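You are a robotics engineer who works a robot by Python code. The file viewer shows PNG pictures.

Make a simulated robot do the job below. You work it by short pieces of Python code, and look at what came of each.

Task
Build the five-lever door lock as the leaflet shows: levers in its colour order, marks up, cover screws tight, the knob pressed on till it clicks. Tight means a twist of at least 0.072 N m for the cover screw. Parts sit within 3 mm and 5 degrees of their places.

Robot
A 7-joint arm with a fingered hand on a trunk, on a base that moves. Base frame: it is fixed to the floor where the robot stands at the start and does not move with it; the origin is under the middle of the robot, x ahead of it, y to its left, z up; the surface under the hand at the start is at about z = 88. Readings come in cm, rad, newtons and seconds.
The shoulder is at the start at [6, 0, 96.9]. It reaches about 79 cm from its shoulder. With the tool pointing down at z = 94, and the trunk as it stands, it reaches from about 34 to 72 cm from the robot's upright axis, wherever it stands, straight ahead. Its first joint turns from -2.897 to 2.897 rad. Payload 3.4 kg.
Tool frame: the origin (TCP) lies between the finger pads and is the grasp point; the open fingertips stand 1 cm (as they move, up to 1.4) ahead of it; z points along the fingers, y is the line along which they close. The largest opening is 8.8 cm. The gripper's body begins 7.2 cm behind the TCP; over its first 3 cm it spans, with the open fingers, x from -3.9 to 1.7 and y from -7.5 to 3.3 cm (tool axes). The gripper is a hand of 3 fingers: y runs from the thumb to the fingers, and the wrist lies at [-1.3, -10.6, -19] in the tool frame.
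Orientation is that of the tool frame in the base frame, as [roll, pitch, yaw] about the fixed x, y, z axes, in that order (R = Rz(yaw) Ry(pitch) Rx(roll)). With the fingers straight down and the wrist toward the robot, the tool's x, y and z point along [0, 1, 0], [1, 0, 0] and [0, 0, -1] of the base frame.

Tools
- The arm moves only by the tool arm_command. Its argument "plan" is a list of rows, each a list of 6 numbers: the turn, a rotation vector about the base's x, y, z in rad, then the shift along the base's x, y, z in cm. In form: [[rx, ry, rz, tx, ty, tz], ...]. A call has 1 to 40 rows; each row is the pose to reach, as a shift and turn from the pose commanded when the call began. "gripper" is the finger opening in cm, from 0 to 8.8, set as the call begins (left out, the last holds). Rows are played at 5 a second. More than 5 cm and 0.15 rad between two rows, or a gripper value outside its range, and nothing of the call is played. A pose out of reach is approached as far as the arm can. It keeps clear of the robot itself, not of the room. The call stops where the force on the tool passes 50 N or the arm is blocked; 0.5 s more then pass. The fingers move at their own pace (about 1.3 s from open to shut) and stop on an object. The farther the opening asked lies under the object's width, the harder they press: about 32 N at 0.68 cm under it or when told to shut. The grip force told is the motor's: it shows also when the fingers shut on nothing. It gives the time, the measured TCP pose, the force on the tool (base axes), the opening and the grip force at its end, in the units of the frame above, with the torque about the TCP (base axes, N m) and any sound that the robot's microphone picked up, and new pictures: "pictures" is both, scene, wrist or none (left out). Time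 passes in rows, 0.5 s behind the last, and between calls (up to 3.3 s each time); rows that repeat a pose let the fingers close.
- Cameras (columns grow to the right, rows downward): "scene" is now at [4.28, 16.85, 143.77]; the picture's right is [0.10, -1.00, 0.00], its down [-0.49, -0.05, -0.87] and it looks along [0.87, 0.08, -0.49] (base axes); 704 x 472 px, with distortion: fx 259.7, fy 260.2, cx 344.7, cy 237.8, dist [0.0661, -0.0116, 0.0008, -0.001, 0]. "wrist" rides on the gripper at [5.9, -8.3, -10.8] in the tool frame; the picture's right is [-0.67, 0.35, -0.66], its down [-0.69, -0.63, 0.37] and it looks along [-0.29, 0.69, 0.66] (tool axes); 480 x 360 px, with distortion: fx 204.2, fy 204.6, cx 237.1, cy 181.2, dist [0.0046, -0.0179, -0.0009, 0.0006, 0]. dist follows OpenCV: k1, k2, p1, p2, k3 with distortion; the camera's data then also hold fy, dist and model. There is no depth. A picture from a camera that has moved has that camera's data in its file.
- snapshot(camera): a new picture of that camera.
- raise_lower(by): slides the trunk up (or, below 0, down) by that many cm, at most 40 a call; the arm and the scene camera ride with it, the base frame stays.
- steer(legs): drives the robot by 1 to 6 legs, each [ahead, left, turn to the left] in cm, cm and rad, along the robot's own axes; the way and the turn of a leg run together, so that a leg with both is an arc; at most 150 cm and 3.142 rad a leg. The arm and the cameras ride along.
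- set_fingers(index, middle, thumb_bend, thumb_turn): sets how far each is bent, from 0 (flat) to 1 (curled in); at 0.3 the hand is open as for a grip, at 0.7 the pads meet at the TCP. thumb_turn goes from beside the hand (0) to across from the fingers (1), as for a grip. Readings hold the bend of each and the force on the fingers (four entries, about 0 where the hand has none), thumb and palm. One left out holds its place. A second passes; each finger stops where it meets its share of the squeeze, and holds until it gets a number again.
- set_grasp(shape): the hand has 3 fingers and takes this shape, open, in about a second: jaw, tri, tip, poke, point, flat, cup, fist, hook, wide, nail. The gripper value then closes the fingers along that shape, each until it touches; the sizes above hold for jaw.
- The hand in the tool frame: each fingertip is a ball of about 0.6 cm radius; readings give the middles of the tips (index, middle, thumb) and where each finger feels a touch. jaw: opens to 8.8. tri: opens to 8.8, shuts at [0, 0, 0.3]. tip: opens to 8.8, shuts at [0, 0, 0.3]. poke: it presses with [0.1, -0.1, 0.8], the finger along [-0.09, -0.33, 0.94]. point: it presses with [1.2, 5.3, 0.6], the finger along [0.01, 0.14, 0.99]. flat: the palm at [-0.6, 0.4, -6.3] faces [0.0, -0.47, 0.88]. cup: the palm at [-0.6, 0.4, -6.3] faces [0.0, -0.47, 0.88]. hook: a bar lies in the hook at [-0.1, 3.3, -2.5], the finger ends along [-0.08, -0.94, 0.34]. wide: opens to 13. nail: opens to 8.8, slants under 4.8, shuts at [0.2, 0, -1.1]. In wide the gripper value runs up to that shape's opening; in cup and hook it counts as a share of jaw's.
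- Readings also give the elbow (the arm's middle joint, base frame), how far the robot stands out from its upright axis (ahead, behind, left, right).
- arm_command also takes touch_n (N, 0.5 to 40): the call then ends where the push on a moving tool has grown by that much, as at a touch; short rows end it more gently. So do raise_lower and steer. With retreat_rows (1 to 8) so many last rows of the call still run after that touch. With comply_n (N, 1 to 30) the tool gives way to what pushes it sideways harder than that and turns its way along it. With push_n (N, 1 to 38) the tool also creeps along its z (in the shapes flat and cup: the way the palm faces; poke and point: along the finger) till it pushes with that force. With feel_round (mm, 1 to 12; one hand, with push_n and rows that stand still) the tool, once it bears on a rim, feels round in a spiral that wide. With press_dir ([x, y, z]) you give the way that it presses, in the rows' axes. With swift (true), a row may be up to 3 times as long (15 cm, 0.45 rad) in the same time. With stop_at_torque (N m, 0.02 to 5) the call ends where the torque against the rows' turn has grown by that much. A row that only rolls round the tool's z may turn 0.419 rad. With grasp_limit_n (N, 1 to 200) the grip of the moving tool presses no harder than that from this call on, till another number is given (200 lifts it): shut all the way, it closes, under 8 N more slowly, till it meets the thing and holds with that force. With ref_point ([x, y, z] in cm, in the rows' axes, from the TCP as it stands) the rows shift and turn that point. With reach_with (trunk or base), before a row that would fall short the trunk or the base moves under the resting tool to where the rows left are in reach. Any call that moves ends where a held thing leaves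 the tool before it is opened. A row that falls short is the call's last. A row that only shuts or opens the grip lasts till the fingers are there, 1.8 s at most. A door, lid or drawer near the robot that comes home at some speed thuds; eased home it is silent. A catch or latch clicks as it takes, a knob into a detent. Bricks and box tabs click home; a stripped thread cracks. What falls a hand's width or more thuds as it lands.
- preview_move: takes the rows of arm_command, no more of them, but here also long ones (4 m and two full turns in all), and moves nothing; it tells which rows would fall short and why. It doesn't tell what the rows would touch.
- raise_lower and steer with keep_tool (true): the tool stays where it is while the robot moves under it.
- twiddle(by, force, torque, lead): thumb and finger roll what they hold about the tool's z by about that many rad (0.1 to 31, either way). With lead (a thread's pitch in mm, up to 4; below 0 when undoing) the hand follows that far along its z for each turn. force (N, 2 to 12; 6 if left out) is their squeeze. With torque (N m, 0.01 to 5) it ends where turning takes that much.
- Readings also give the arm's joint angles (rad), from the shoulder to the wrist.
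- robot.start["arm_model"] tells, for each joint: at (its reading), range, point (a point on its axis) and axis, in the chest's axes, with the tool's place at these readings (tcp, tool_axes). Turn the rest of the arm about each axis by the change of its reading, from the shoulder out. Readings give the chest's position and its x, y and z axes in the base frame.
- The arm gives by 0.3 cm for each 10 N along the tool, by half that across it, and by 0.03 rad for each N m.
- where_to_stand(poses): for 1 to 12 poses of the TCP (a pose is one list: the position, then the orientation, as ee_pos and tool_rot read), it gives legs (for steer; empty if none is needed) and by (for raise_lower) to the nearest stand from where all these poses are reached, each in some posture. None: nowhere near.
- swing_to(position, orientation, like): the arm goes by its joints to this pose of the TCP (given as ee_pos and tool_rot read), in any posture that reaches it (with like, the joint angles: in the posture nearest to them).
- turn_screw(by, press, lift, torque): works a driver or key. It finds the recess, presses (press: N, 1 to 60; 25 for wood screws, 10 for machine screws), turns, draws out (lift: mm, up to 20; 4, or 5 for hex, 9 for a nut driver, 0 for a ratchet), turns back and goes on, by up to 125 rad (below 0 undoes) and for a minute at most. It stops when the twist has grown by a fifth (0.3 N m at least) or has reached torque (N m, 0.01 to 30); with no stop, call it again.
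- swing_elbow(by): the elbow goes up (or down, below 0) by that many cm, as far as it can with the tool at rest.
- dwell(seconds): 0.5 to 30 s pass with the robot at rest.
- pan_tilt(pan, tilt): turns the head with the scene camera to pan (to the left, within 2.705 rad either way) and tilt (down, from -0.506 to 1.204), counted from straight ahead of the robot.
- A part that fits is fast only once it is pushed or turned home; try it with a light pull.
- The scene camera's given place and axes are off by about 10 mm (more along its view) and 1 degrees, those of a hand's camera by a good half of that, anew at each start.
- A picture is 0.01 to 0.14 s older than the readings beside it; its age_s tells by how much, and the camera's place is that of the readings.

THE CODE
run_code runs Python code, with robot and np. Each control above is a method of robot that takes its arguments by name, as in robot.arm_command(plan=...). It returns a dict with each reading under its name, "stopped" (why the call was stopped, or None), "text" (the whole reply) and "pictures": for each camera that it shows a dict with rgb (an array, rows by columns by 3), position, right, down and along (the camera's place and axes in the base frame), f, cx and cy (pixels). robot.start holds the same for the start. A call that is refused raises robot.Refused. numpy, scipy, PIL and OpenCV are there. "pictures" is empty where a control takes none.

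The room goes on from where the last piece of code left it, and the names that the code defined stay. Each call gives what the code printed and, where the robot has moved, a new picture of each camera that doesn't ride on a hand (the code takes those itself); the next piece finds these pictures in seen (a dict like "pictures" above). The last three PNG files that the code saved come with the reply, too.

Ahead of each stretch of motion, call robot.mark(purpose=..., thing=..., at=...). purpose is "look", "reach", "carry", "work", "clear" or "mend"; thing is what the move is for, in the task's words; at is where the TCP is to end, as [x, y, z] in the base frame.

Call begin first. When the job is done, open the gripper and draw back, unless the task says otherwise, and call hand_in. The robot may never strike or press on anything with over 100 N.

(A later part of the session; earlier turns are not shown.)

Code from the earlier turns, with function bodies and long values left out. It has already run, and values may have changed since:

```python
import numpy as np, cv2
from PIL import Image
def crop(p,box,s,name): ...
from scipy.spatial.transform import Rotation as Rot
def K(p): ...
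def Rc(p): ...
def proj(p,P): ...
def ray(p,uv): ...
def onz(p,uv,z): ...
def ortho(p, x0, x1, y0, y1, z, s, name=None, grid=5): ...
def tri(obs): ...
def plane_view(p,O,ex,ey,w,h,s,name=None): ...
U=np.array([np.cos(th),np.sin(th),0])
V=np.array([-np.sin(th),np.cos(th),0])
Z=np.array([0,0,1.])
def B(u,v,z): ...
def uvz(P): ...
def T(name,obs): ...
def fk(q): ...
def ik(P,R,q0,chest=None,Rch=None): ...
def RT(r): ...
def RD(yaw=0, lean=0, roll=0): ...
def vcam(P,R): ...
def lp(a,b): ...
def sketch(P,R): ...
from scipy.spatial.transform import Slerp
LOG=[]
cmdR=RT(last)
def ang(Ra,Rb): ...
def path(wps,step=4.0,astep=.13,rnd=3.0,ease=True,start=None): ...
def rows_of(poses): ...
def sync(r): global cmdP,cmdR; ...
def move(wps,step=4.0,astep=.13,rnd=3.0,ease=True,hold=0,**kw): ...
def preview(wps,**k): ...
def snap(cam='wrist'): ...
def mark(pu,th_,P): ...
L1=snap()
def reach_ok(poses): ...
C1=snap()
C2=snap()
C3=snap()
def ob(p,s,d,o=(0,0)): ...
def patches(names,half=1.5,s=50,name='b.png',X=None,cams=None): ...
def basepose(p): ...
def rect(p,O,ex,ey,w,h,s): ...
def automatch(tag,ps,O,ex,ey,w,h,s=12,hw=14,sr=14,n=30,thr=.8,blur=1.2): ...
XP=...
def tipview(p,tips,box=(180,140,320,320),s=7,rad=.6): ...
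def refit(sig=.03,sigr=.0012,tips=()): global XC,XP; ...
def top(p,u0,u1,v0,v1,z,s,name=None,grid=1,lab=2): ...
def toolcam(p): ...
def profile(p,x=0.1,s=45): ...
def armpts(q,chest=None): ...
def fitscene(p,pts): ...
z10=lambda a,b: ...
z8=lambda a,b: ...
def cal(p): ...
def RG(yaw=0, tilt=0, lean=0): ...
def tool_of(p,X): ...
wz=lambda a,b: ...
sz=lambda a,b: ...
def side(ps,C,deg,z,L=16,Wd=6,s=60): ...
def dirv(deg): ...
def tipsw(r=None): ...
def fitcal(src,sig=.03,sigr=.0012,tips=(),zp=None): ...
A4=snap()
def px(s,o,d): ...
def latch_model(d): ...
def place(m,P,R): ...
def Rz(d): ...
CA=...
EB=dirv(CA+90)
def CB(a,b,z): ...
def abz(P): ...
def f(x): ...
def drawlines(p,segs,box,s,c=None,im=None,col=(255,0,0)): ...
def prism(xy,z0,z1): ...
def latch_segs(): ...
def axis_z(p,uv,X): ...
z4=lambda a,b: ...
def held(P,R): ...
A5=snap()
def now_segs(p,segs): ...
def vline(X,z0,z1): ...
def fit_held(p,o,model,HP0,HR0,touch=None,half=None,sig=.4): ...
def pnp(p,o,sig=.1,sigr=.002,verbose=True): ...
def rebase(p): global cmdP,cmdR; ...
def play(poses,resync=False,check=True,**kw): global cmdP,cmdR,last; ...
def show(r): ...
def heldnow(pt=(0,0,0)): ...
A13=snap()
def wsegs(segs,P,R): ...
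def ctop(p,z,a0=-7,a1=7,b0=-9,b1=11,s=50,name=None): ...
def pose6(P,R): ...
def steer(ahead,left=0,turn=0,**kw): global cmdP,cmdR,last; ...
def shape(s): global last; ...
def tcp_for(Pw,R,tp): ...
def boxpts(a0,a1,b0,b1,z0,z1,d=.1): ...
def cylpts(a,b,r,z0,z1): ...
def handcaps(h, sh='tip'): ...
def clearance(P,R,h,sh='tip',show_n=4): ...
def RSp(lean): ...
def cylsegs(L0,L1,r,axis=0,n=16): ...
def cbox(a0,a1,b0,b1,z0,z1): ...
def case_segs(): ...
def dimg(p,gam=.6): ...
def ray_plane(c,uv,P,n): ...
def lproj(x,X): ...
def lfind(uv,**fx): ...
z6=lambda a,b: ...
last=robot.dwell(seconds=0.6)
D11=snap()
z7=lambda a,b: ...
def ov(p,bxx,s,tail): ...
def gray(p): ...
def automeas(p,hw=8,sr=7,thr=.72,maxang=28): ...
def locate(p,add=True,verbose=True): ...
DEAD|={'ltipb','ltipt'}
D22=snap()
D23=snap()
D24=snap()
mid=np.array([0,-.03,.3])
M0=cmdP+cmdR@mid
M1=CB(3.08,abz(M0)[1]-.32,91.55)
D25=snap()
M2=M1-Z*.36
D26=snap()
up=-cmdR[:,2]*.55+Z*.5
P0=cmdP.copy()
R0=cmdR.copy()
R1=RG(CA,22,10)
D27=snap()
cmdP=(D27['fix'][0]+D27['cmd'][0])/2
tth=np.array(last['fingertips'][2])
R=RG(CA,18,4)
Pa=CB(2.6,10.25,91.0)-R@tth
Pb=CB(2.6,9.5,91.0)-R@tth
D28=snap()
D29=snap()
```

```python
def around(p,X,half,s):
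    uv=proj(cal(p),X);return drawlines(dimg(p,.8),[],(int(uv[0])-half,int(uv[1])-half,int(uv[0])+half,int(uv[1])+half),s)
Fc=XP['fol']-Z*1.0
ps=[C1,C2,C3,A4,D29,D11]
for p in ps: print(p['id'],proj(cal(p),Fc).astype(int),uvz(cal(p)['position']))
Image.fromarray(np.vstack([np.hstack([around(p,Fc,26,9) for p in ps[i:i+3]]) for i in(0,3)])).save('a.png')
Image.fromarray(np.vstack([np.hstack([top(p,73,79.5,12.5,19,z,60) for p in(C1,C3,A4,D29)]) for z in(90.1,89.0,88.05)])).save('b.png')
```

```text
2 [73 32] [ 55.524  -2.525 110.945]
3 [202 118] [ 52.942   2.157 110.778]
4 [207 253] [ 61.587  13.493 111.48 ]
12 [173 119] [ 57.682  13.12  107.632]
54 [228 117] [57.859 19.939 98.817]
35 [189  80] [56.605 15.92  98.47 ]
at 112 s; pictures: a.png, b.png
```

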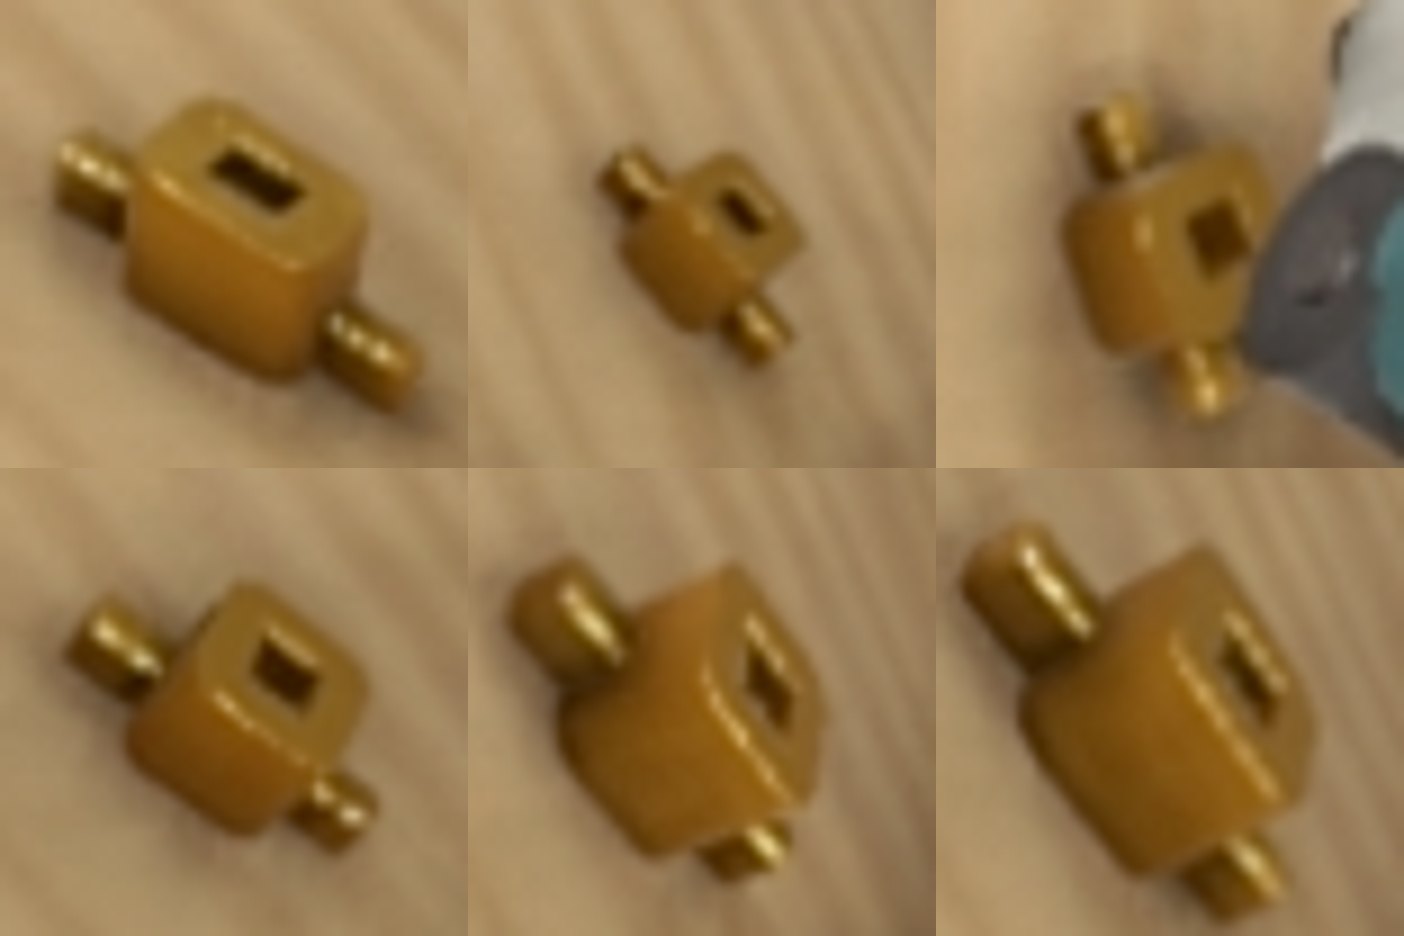

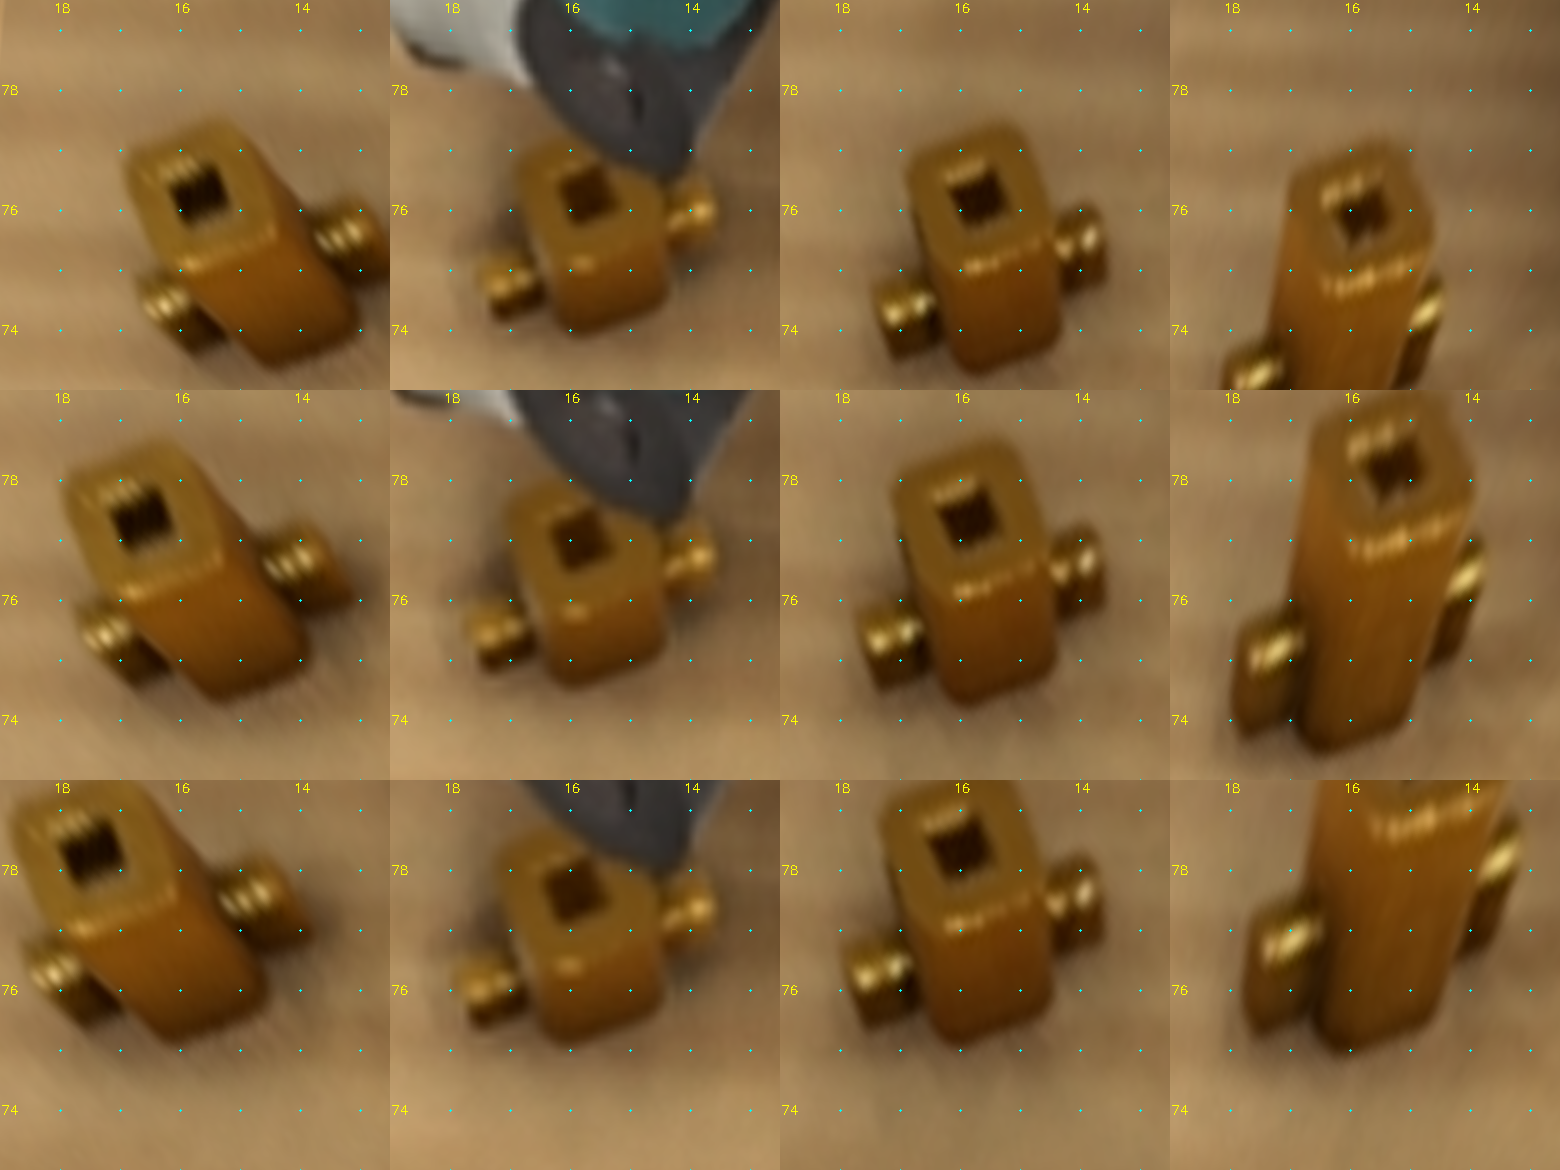

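```python
import inspect
print(uvz(cmdP), abz(cmdP)); print(cmdR)
print(last['text'])
print(list(XP.keys()) if isinstance(XP,dict) else XP)
print(DEAD)
```

```text
[66.785 11.369 91.219] [ 3.908  9.594 91.219]
[[-0.158  0.98   0.123]
 [ 0.938  0.188 -0.291]
 [-0.308  0.07  -0.949]]
time_s: 112.5
ee_pos: [63.72, 22.93, 91.22]
tool_rot: [3.062, 0.312, 1.735]
ft_force: [0.5, 3.1, 0.3]
wrist_torque: [0.02, 0.02, -0.07]
width: 1.42
grip_force: 0.0
shape: tip
bend: [0.63, 0.93, 0.64, 1.0]
finger forces: [0.0, 0.1, 0.1, 0.0, 3.1, 0.0]
fingertips: [[0.01, 1.24, 0.33], [-0.7, -0.38, -3.83], [0.2, -1.3, 0.17]]
touch: [-, -, [-0.21, -1.77, 0.57]]
joint angles: [2.37, -0.745, 2.037, 2.018, -1.299, -0.374, 1.4]
elbow: [28.28, 38.33, 125.22]
joints allow a turn about the tool's z of: [2.793, -1.92]
trunk travel left (down, up): [-54.6, 4.4]
robot x, y, heading: [9.1, 23.85, 0.174]
stands out: [57.3, 26.1, 26.2, 26.0]
chest position: [8.77, 23.99, 107.33]
chest axes: [[0.9849, 0.1729, 0.0002], [-0.1729, 0.9849, -0.0011], [-0.0004, 0.001, 1.0]]
head pan, tilt: [0.002, 1.1]
['bBL', 'bBR', 'bFR', 'pinL', 'pinP', 'post', 'tabR', 'fol', 'stFLt', 'stFRt', 'stFLb', 'stFRb', 'leafBL', 'bdFR', 'bFL', 'pinB', 'tabL', 'rkFR', 'rkBR', 's1', 's2', 's3', 'bdBL', 'lf0', 'lf1', 'lf3', 'lf4', 'lf5', 'lf9', 'lf11', 'lf13', 'lf14', 'lf15', 'lf16', 'lf17', 'lf18', 'lf19', 'lf20', 'lf21', 'lf22', 'lf23', 'lf24', 'lf25', 'lf26', 'lf27', 'lf28', 'lf29', 'lf31', 'lf32', 'lf33', 'lf34', 'lf35', 'lf36', 'lf37', 'lf38', 'lf39', 'lf40', 'lf42', 'blkFRb', 'blkFRt', 'blkBRt', 'blkBRb', 'ltipb', 'ltipt', 'wMa', 'wMb', 'wMc', 'wMd', 'wFa', 'wFb', 'wFc', 'wFd', 'wBa', 'wBb']
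{'ltipt', 'ltipb'}
at 112 s; pictures: none, as the robot has not moved
```

```python
from PIL import Image
sc=snap('scene'); wr=snap('wrist')
Image.fromarray(sc['rgb']).resize((1408,944),Image.LANCZOS).save('a_scene.png')
Image.fromarray(wr['rgb']).resize((1200,900),Image.LANCZOS).save('a_wrist.png')
Image.fromarray(L1['rgb']).resize((1440,1080),Image.LANCZOS).save('a_L1.png')
```

```text
at 112 s; pictures: a_scene.png, a_wrist.png, a_L1.png
```

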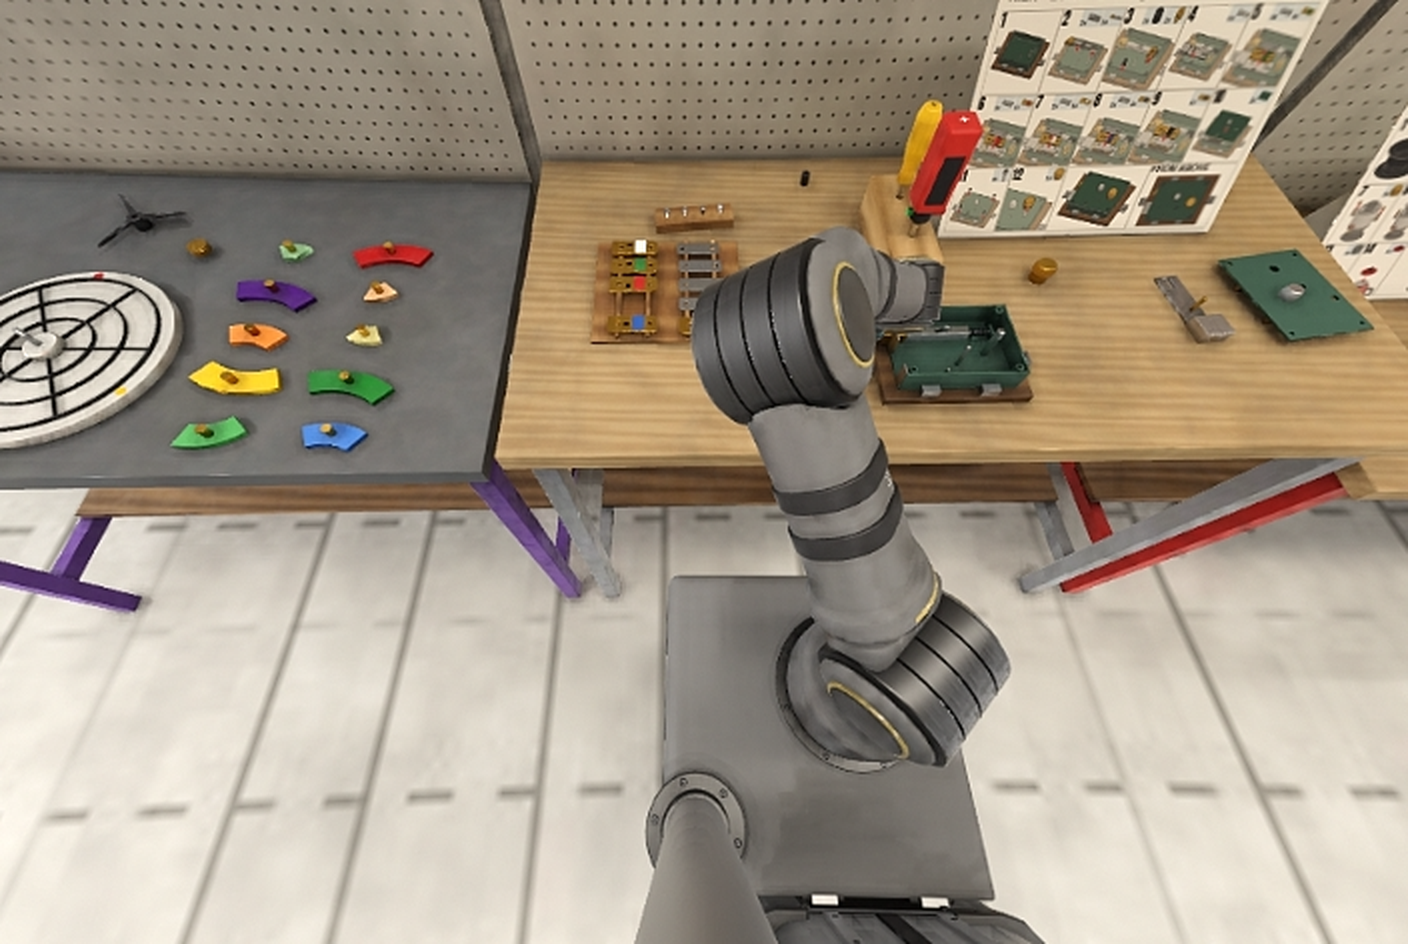

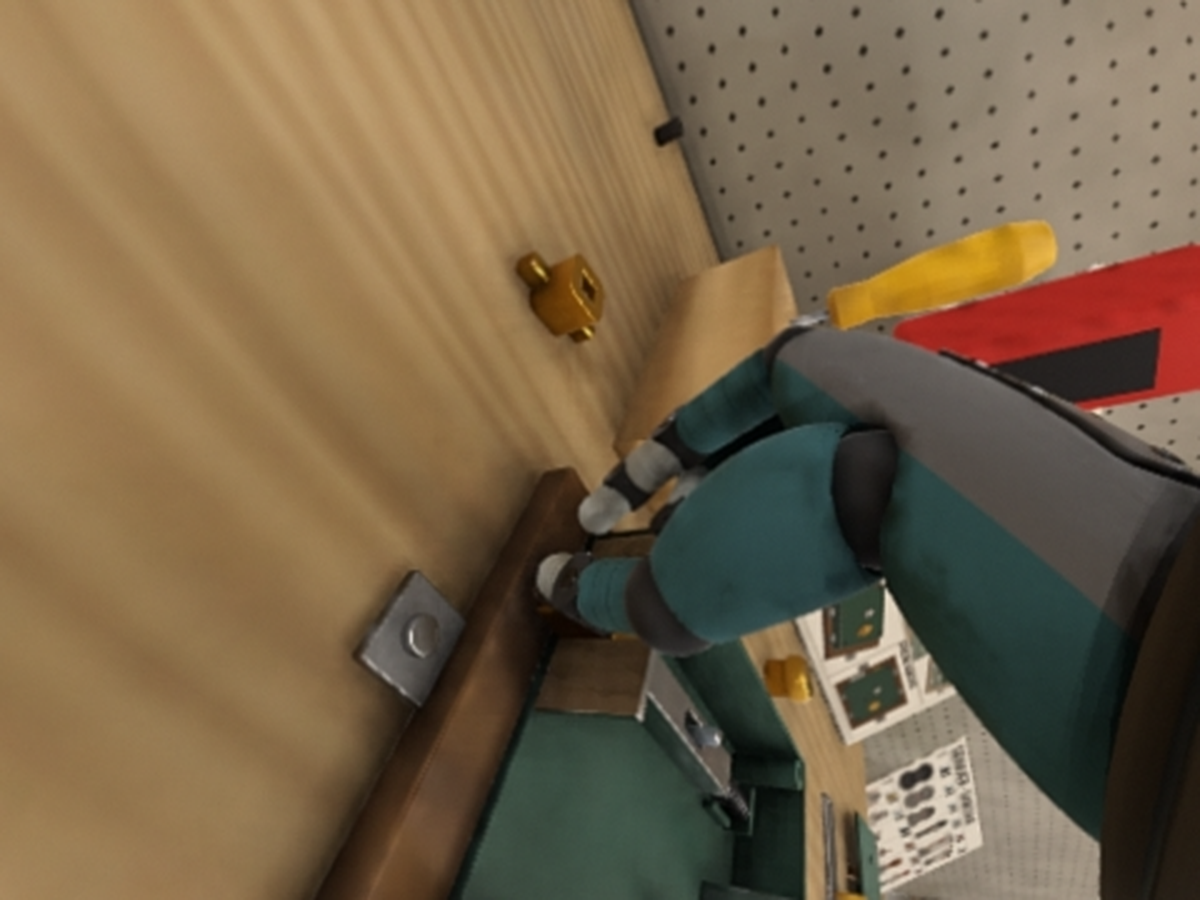

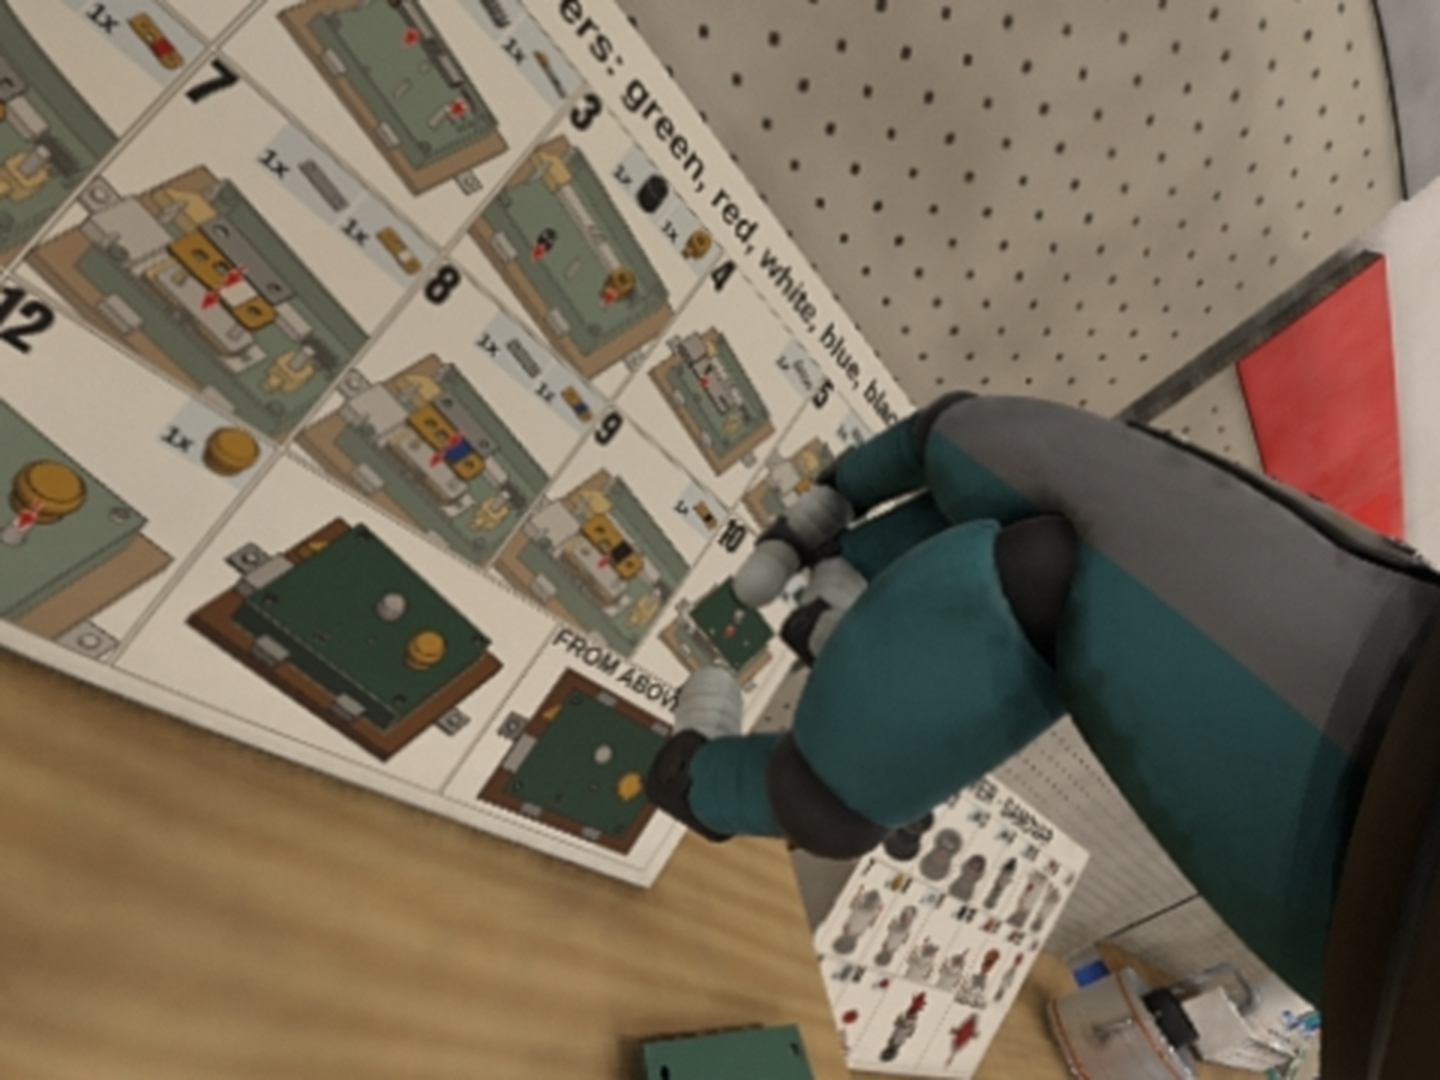

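```python
print(wr.keys())
locate(wr,add=False)
F=B(76.2,15.68,89.3)
names=[n for n in globals() if isinstance(globals()[n],dict) and 'rgb' in globals()[n] and 'id' in globals()[n]]
print(len(names))
ims=[]
for n in names:
    p=globals()[n]
    try:
        c=cal(p)
        uv=proj(c,F); d=np.linalg.norm(c['position']-F)
        if 0<uv[0]<p['rgb'].shape[1] and 0<uv[1]<p['rgb'].shape[0] and (F-c['position'])@c['along']>0 and d<28:
            print(n,np.round(uv),round(d,1),uvz(c['position']), 'fix' in p)
    except Exception as e: pass
```

```text
dict_keys(['position', 'right', 'down', 'along', 'f', 'cx', 'cy', 'fy', 'dist', 'model', 'age_s', 'rgb', 'cam', 'ee', 'R', 'cmd', 'tips', 'q', 'id'])
few landmarks ['bBR', 'fol']
66
p [191.  80.] 21.6 [56.605 15.92  98.47 ] True
C3 [208. 254.] 26.7 [ 61.587  13.493 111.48 ] True
A4 [175. 119.] 26.2 [ 57.682  13.12  107.632] True
A5 [185.  93.] 24.4 [ 57.01   11.37  103.691] True
A6 [190.  87.] 23.9 [ 56.897  11.304 102.748] True
A7 [184.  85.] 23.7 [ 57.185  11.574 102.892] False
A8 [194.  84.] 23.4 [ 57.154  11.558 102.178] False
A9 [192.  83.] 23.4 [ 57.228  11.281 102.192] True
A10 [194.  83.] 23.4 [ 57.098  11.528 102.158] False
A11 [189.  93.] 24.0 [ 57.134  10.268 102.871] False
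A12 [188.  92.] 23.8 [ 57.334  10.232 102.771] False
A13 [173. 115.] 26.6 [ 56.969  10.244 106.861] True
D7 [114.   1.] 25.3 [ 55.71    7.855 101.82 ] True
D9 [188.  73.] 21.8 [56.398 15.289 98.403] False
D10 [192.  80.] 21.7 [56.498 15.911 98.373] False
D11 [191.  80.] 21.6 [56.605 15.92  98.47 ] True
D12 [191.  84.] 21.7 [56.555 16.236 98.573] False
D28 [232. 123.] 21.2 [57.842 20.539 98.812] True
D29 [229. 118.] 21.1 [57.859 19.939 98.817] True
wr [229. 118.] 21.1 [57.859 19.939 98.817] True
at 112 s; pictures: none, as the robot has not moved
```

```python
wr['fix']=D29['fix']
ims=[around(p,F,24,10) for p in [wr,D28,D11,A5,A13,C3]]
Image.fromarray(np.vstack([np.hstack(ims[:3]),np.hstack(ims[3:])])).save('f1.png')
print(uvz(XP['fol']))
```

```text
[76.24  15.719 90.152]
at 112 s; pictures: f1.png
```

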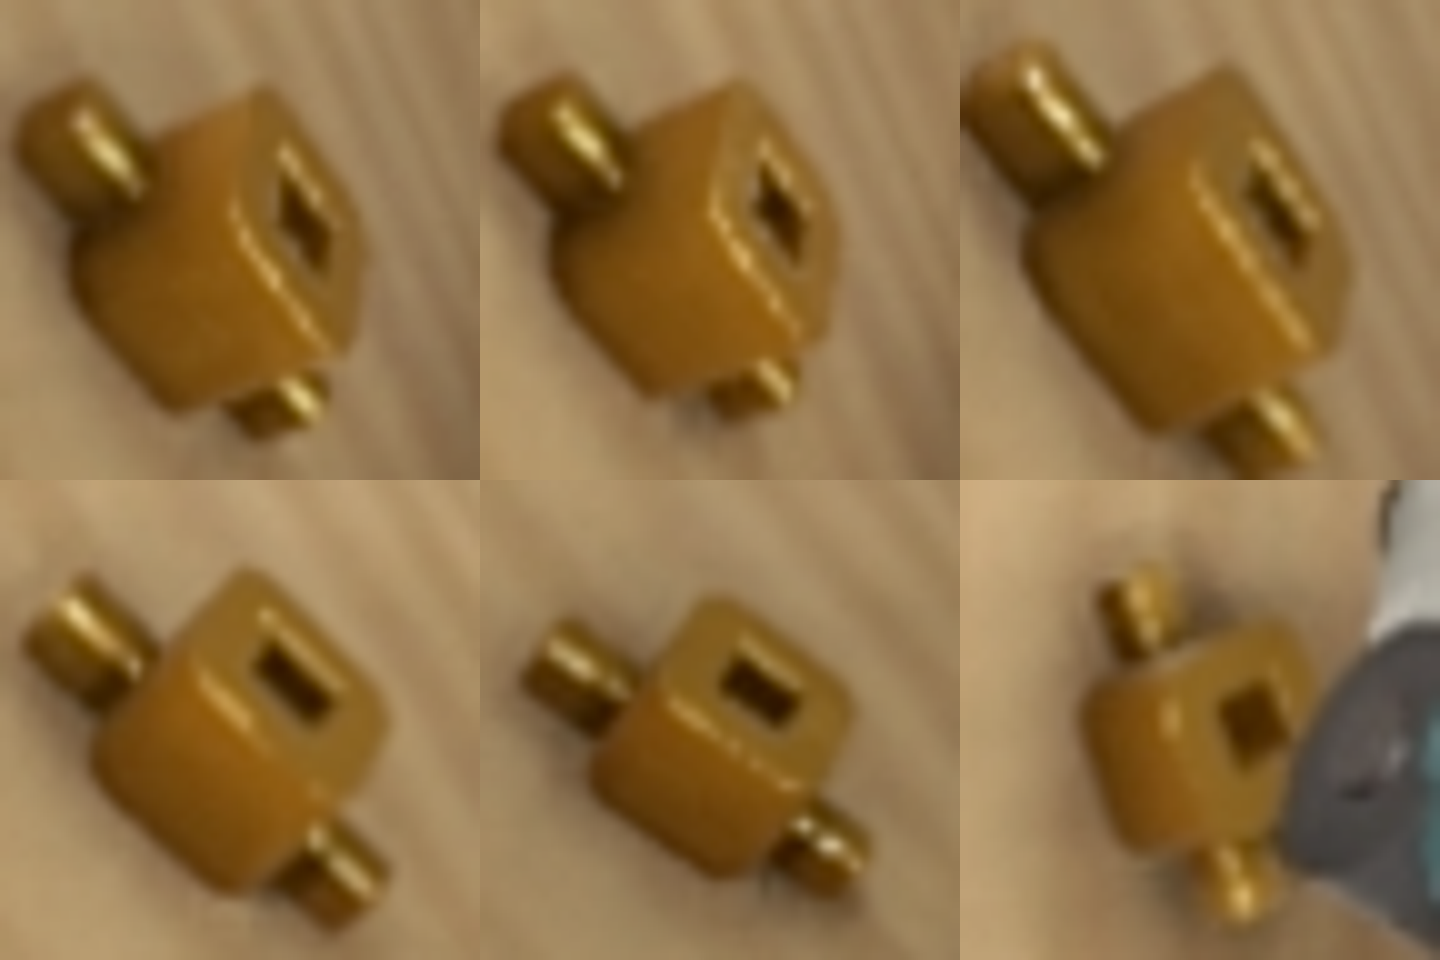

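```python
def rsq(h,r,n=4):
    pts=[]
    for k,(sx,sy) in enumerate([(1,1),(-1,1),(-1,-1),(1,-1)]):
        for t in np.linspace(0,90,n):
            a=np.radians(90*k+t);pts.append((sx*(h-r)+r*np.cos(a),sy*(h-r)+r*np.sin(a)))
    return pts
def loop(pts,z): 
    return [(np.r_[pts[i],z],np.r_[pts[(i+1)%len(pts)],z]) for i in range(len(pts))]
def folsegs(h=1.05,H=2.1,r=.35,pz=.8,pr=.42,pl=2.05,hh=.45):
    s=loop(rsq(h,r),0)+loop(rsq(h,r),H)+loop([(hh,hh),(-hh,hh),(-hh,-hh),(hh,-hh)],H)
    for sg in (1,-1):
        for x in (h,pl):
            c=[np.array([sg*x,pr*np.cos(t),pz+pr*np.sin(t)]) for t in np.linspace(0,2*np.pi,13)]
            s+=list(zip(c[:-1],c[1:]))
    return s
def ov(p,X,segs,half=24,s=10,g=.8):
    uv=proj(cal(p),X);box=(int(uv[0])-half,int(uv[1])-half,int(uv[0])+half,int(uv[1])+half)
    return drawlines(dimg(p,g),segs,box,s)
FP=B(76.22,15.7,88.03);FA=110
sg=wsegs(folsegs(),FP,Rz(FA))
ims=[ov(p,F,sg) for p in [wr,D28,D11,A5,A13,C3]]
Image.fromarray(np.vstack([np.hstack(ims[:3]),np.hstack(ims[3:])])).save('f1.png')
ims=[top(p,73.2,79.2,12.7,18.7,90.13,80) for p in [wr,D11,A4,A5,A13,C3]]
Image.fromarray(np.vstack([np.hstack(ims[:3]),np.hstack(ims[3:])])).save('f2.png')
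```

```text
at 112 s; pictures: f1.png, f2.png
```

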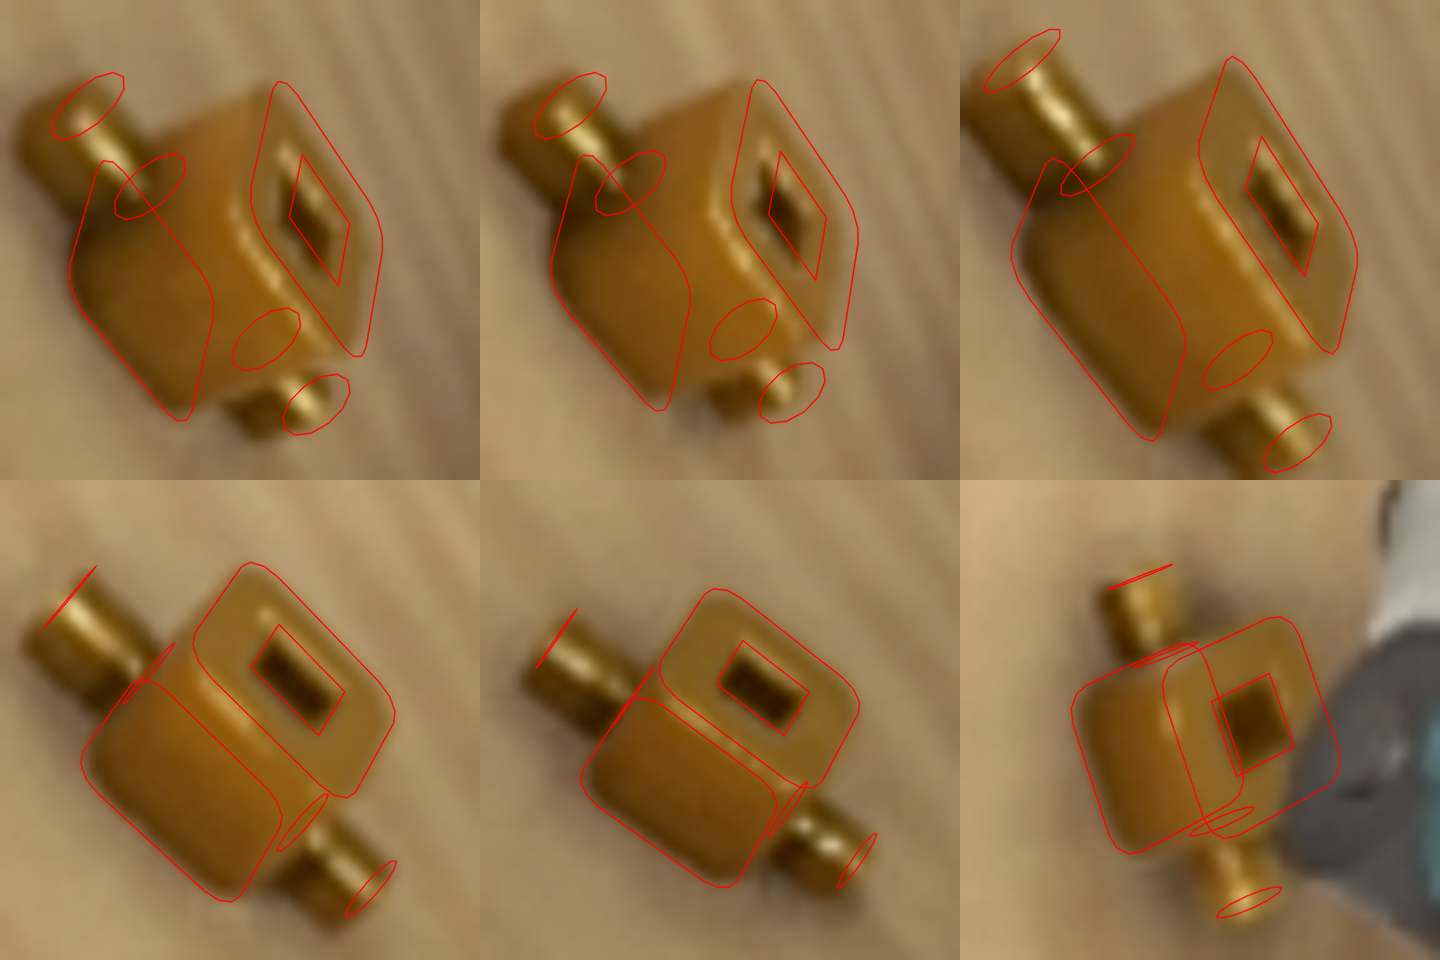

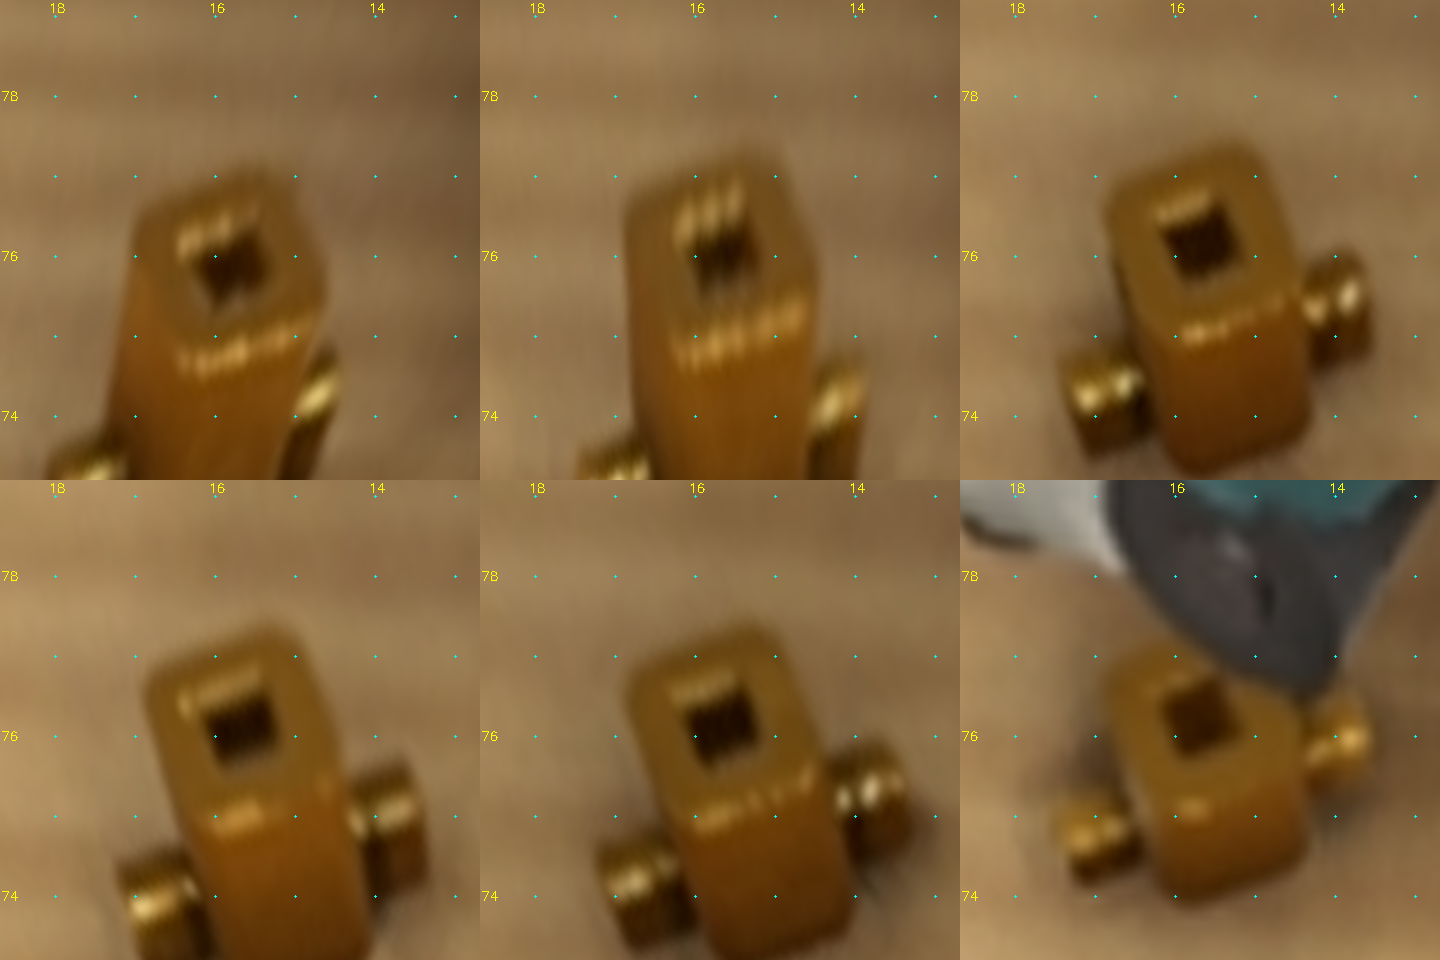

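```python
FS=folsegs(h=1.0,H=2.0,r=.35,pz=.5,pr=.48,pl=2.0,hh=.44)
FP=B(76.17,15.7,88.03);FA=109.5
sg=wsegs(FS,FP,Rz(FA))
ims=[ov(p,F,sg) for p in [wr,D28,D11,A5,A13,C3]]
Image.fromarray(np.vstack([np.hstack(ims[:3]),np.hstack(ims[3:])])).save('f1.png')
Rg=RG(FA-180)
Pg=FP+Z*1.9-Rg@np.array([-.15,-.08,0])
P1=cmdP+EB*1.5+Z*1.2
P2=Pg+Z*5.0-U*1.5+V*1.0
ps=path([(P1,cmdR),(P2,Rg)])
print(len(ps)); print(robot.preview_move(plan=rows_of(ps+[(Pg,Rg)]))['text'])
print(uvz(Pg),uvz(P2))
```

```text
13
would fall short: row 7, 8, 9, 10, 11, 12, 13, 14 (row 7: joint 2, 7 at its end (1 is at the shoulder); short by 0.4 cm and 0.052 rad; another posture of the arm reaches the last pose; with reach_with the robot looks for a place from which the rows are in reach)
fingertips at the last pose, as now bent (base frame): [[73.1, 27.6, 89.6], [71.7, 28.6, 93.8], [72.0, 29.9, 89.7]]
[76.338 15.675 89.93 ] [74.838 16.675 94.93 ]
at 112 s; pictures: scene, f1.png
```

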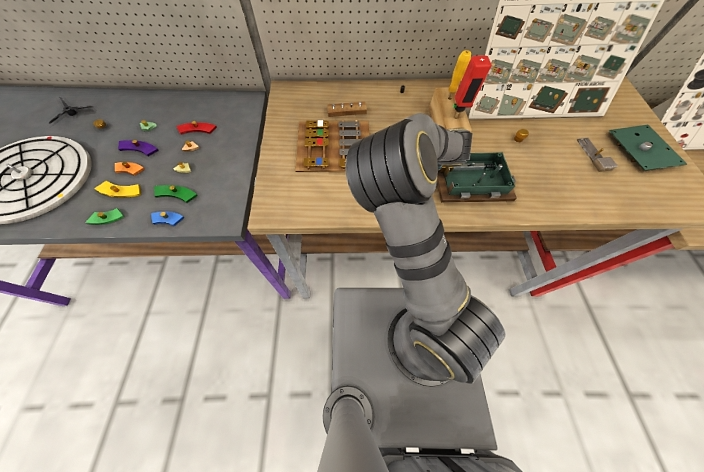

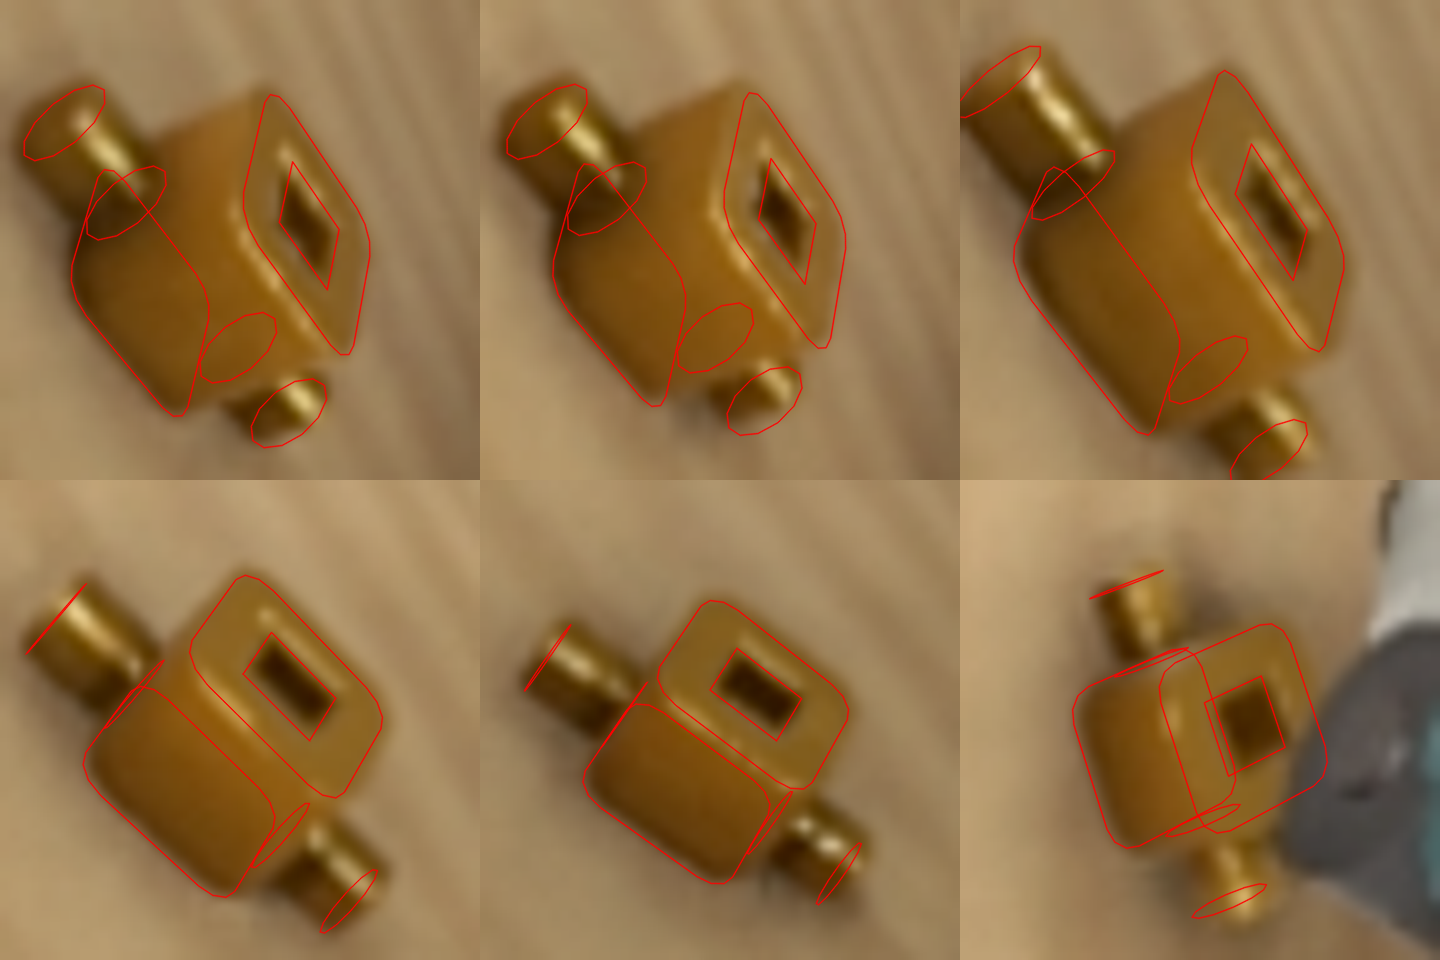

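```python
am=robot.start['arm_model']
print(am if not isinstance(am,dict) else {k:v for k,v in am.items()})
for l in LOG[::6]: print(np.round(uvz(l[0]),1),l[2]['joint angles'],np.round(uvz(l[2]['elbow']),0))
```

```text
{'at': [0.16458, 0.12549, -0.29793, 1.17688, 0.31643, 1.25995, -0.45553], 'range': [[-2.86234, 2.86234], [-1.46608, 2.05949], [-2.56563, 2.56563], [0.03491, 2.56563], [-2.86234, 2.86234], [-2.00713, 2.00713], [-3.00197, 3.00197]], 'point': [[6.03, -0.03, -15.32], [6.04, -0.03, 0.03], [7.0, -0.2, 7.78], [12.3, -2.1, 25.45], [20.14, -5.74, 31.43], [38.46, -14.59, 37.13], [42.67, -14.59, 31.54]], 'axis': [[-0.0004, 0.0003, -1.0], [0.1638, 0.9865, 0.0003], [0.1239, -0.0208, 0.9921], [0.4438, 0.8954, -0.0366], [0.8671, -0.4188, 0.2698], [0.3514, 0.898, 0.2647], [0.6014, 0.0001, -0.7989]], 'slides': [False, False, False, False, False, False, False], 'tcp': [49.04, -13.32, 18.14], 'tool_axes': [[0.0, 1.0, 0.0001], [1.0, 0.0, -0.0005], [-0.0005, 0.0001, -1.0]]}
[ 86.5 -29.5 104.5] [0.864, 1.094, -0.49, 0.204, 1.182, 1.007, -0.796] [ 47.  -2. 106.]
[94.7 24.3 90.6] [0.131, 1.372, 0.005, 0.286, 0.637, 1.318, -1.55] [ 60.  18. 109.]
[66.3  5.5 93.6] [0.372, 0.017, -0.288, 2.41, 1.29, 0.38, -1.925] [ 37.  20. 133.]
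[51.6 18.6 93.2] [1.339, -0.548, 1.417, 2.519, 0.162, 0.199, 0.202] [ 19.  35. 130.]
[66.2 -2.5 91.5] [2.744, -0.927, 1.993, 1.918, -0.99, -0.724, 1.035] [ 40.  27. 122.]
[66.1  7.4 92.3] [2.375, -0.822, 1.927, 2.094, -0.93, -0.531, 1.063] [ 35.  34. 124.]
[66.2 -2.3 91.4] [2.744, -0.92, 2.0, 1.92, -0.99, -0.716, 1.03] [ 40.  27. 122.]
[66.2 -2.3 91.4] [2.735, -0.915, 2.0, 1.932, -0.983, -0.716, 1.023] [ 40.  27. 122.]
[66.8 11.4 91.2] [2.37, -0.745, 2.037, 2.018, -1.299, -0.374, 1.4] [ 35.  33. 125.]
at 112 s; pictures: none, as the robot has not moved
```

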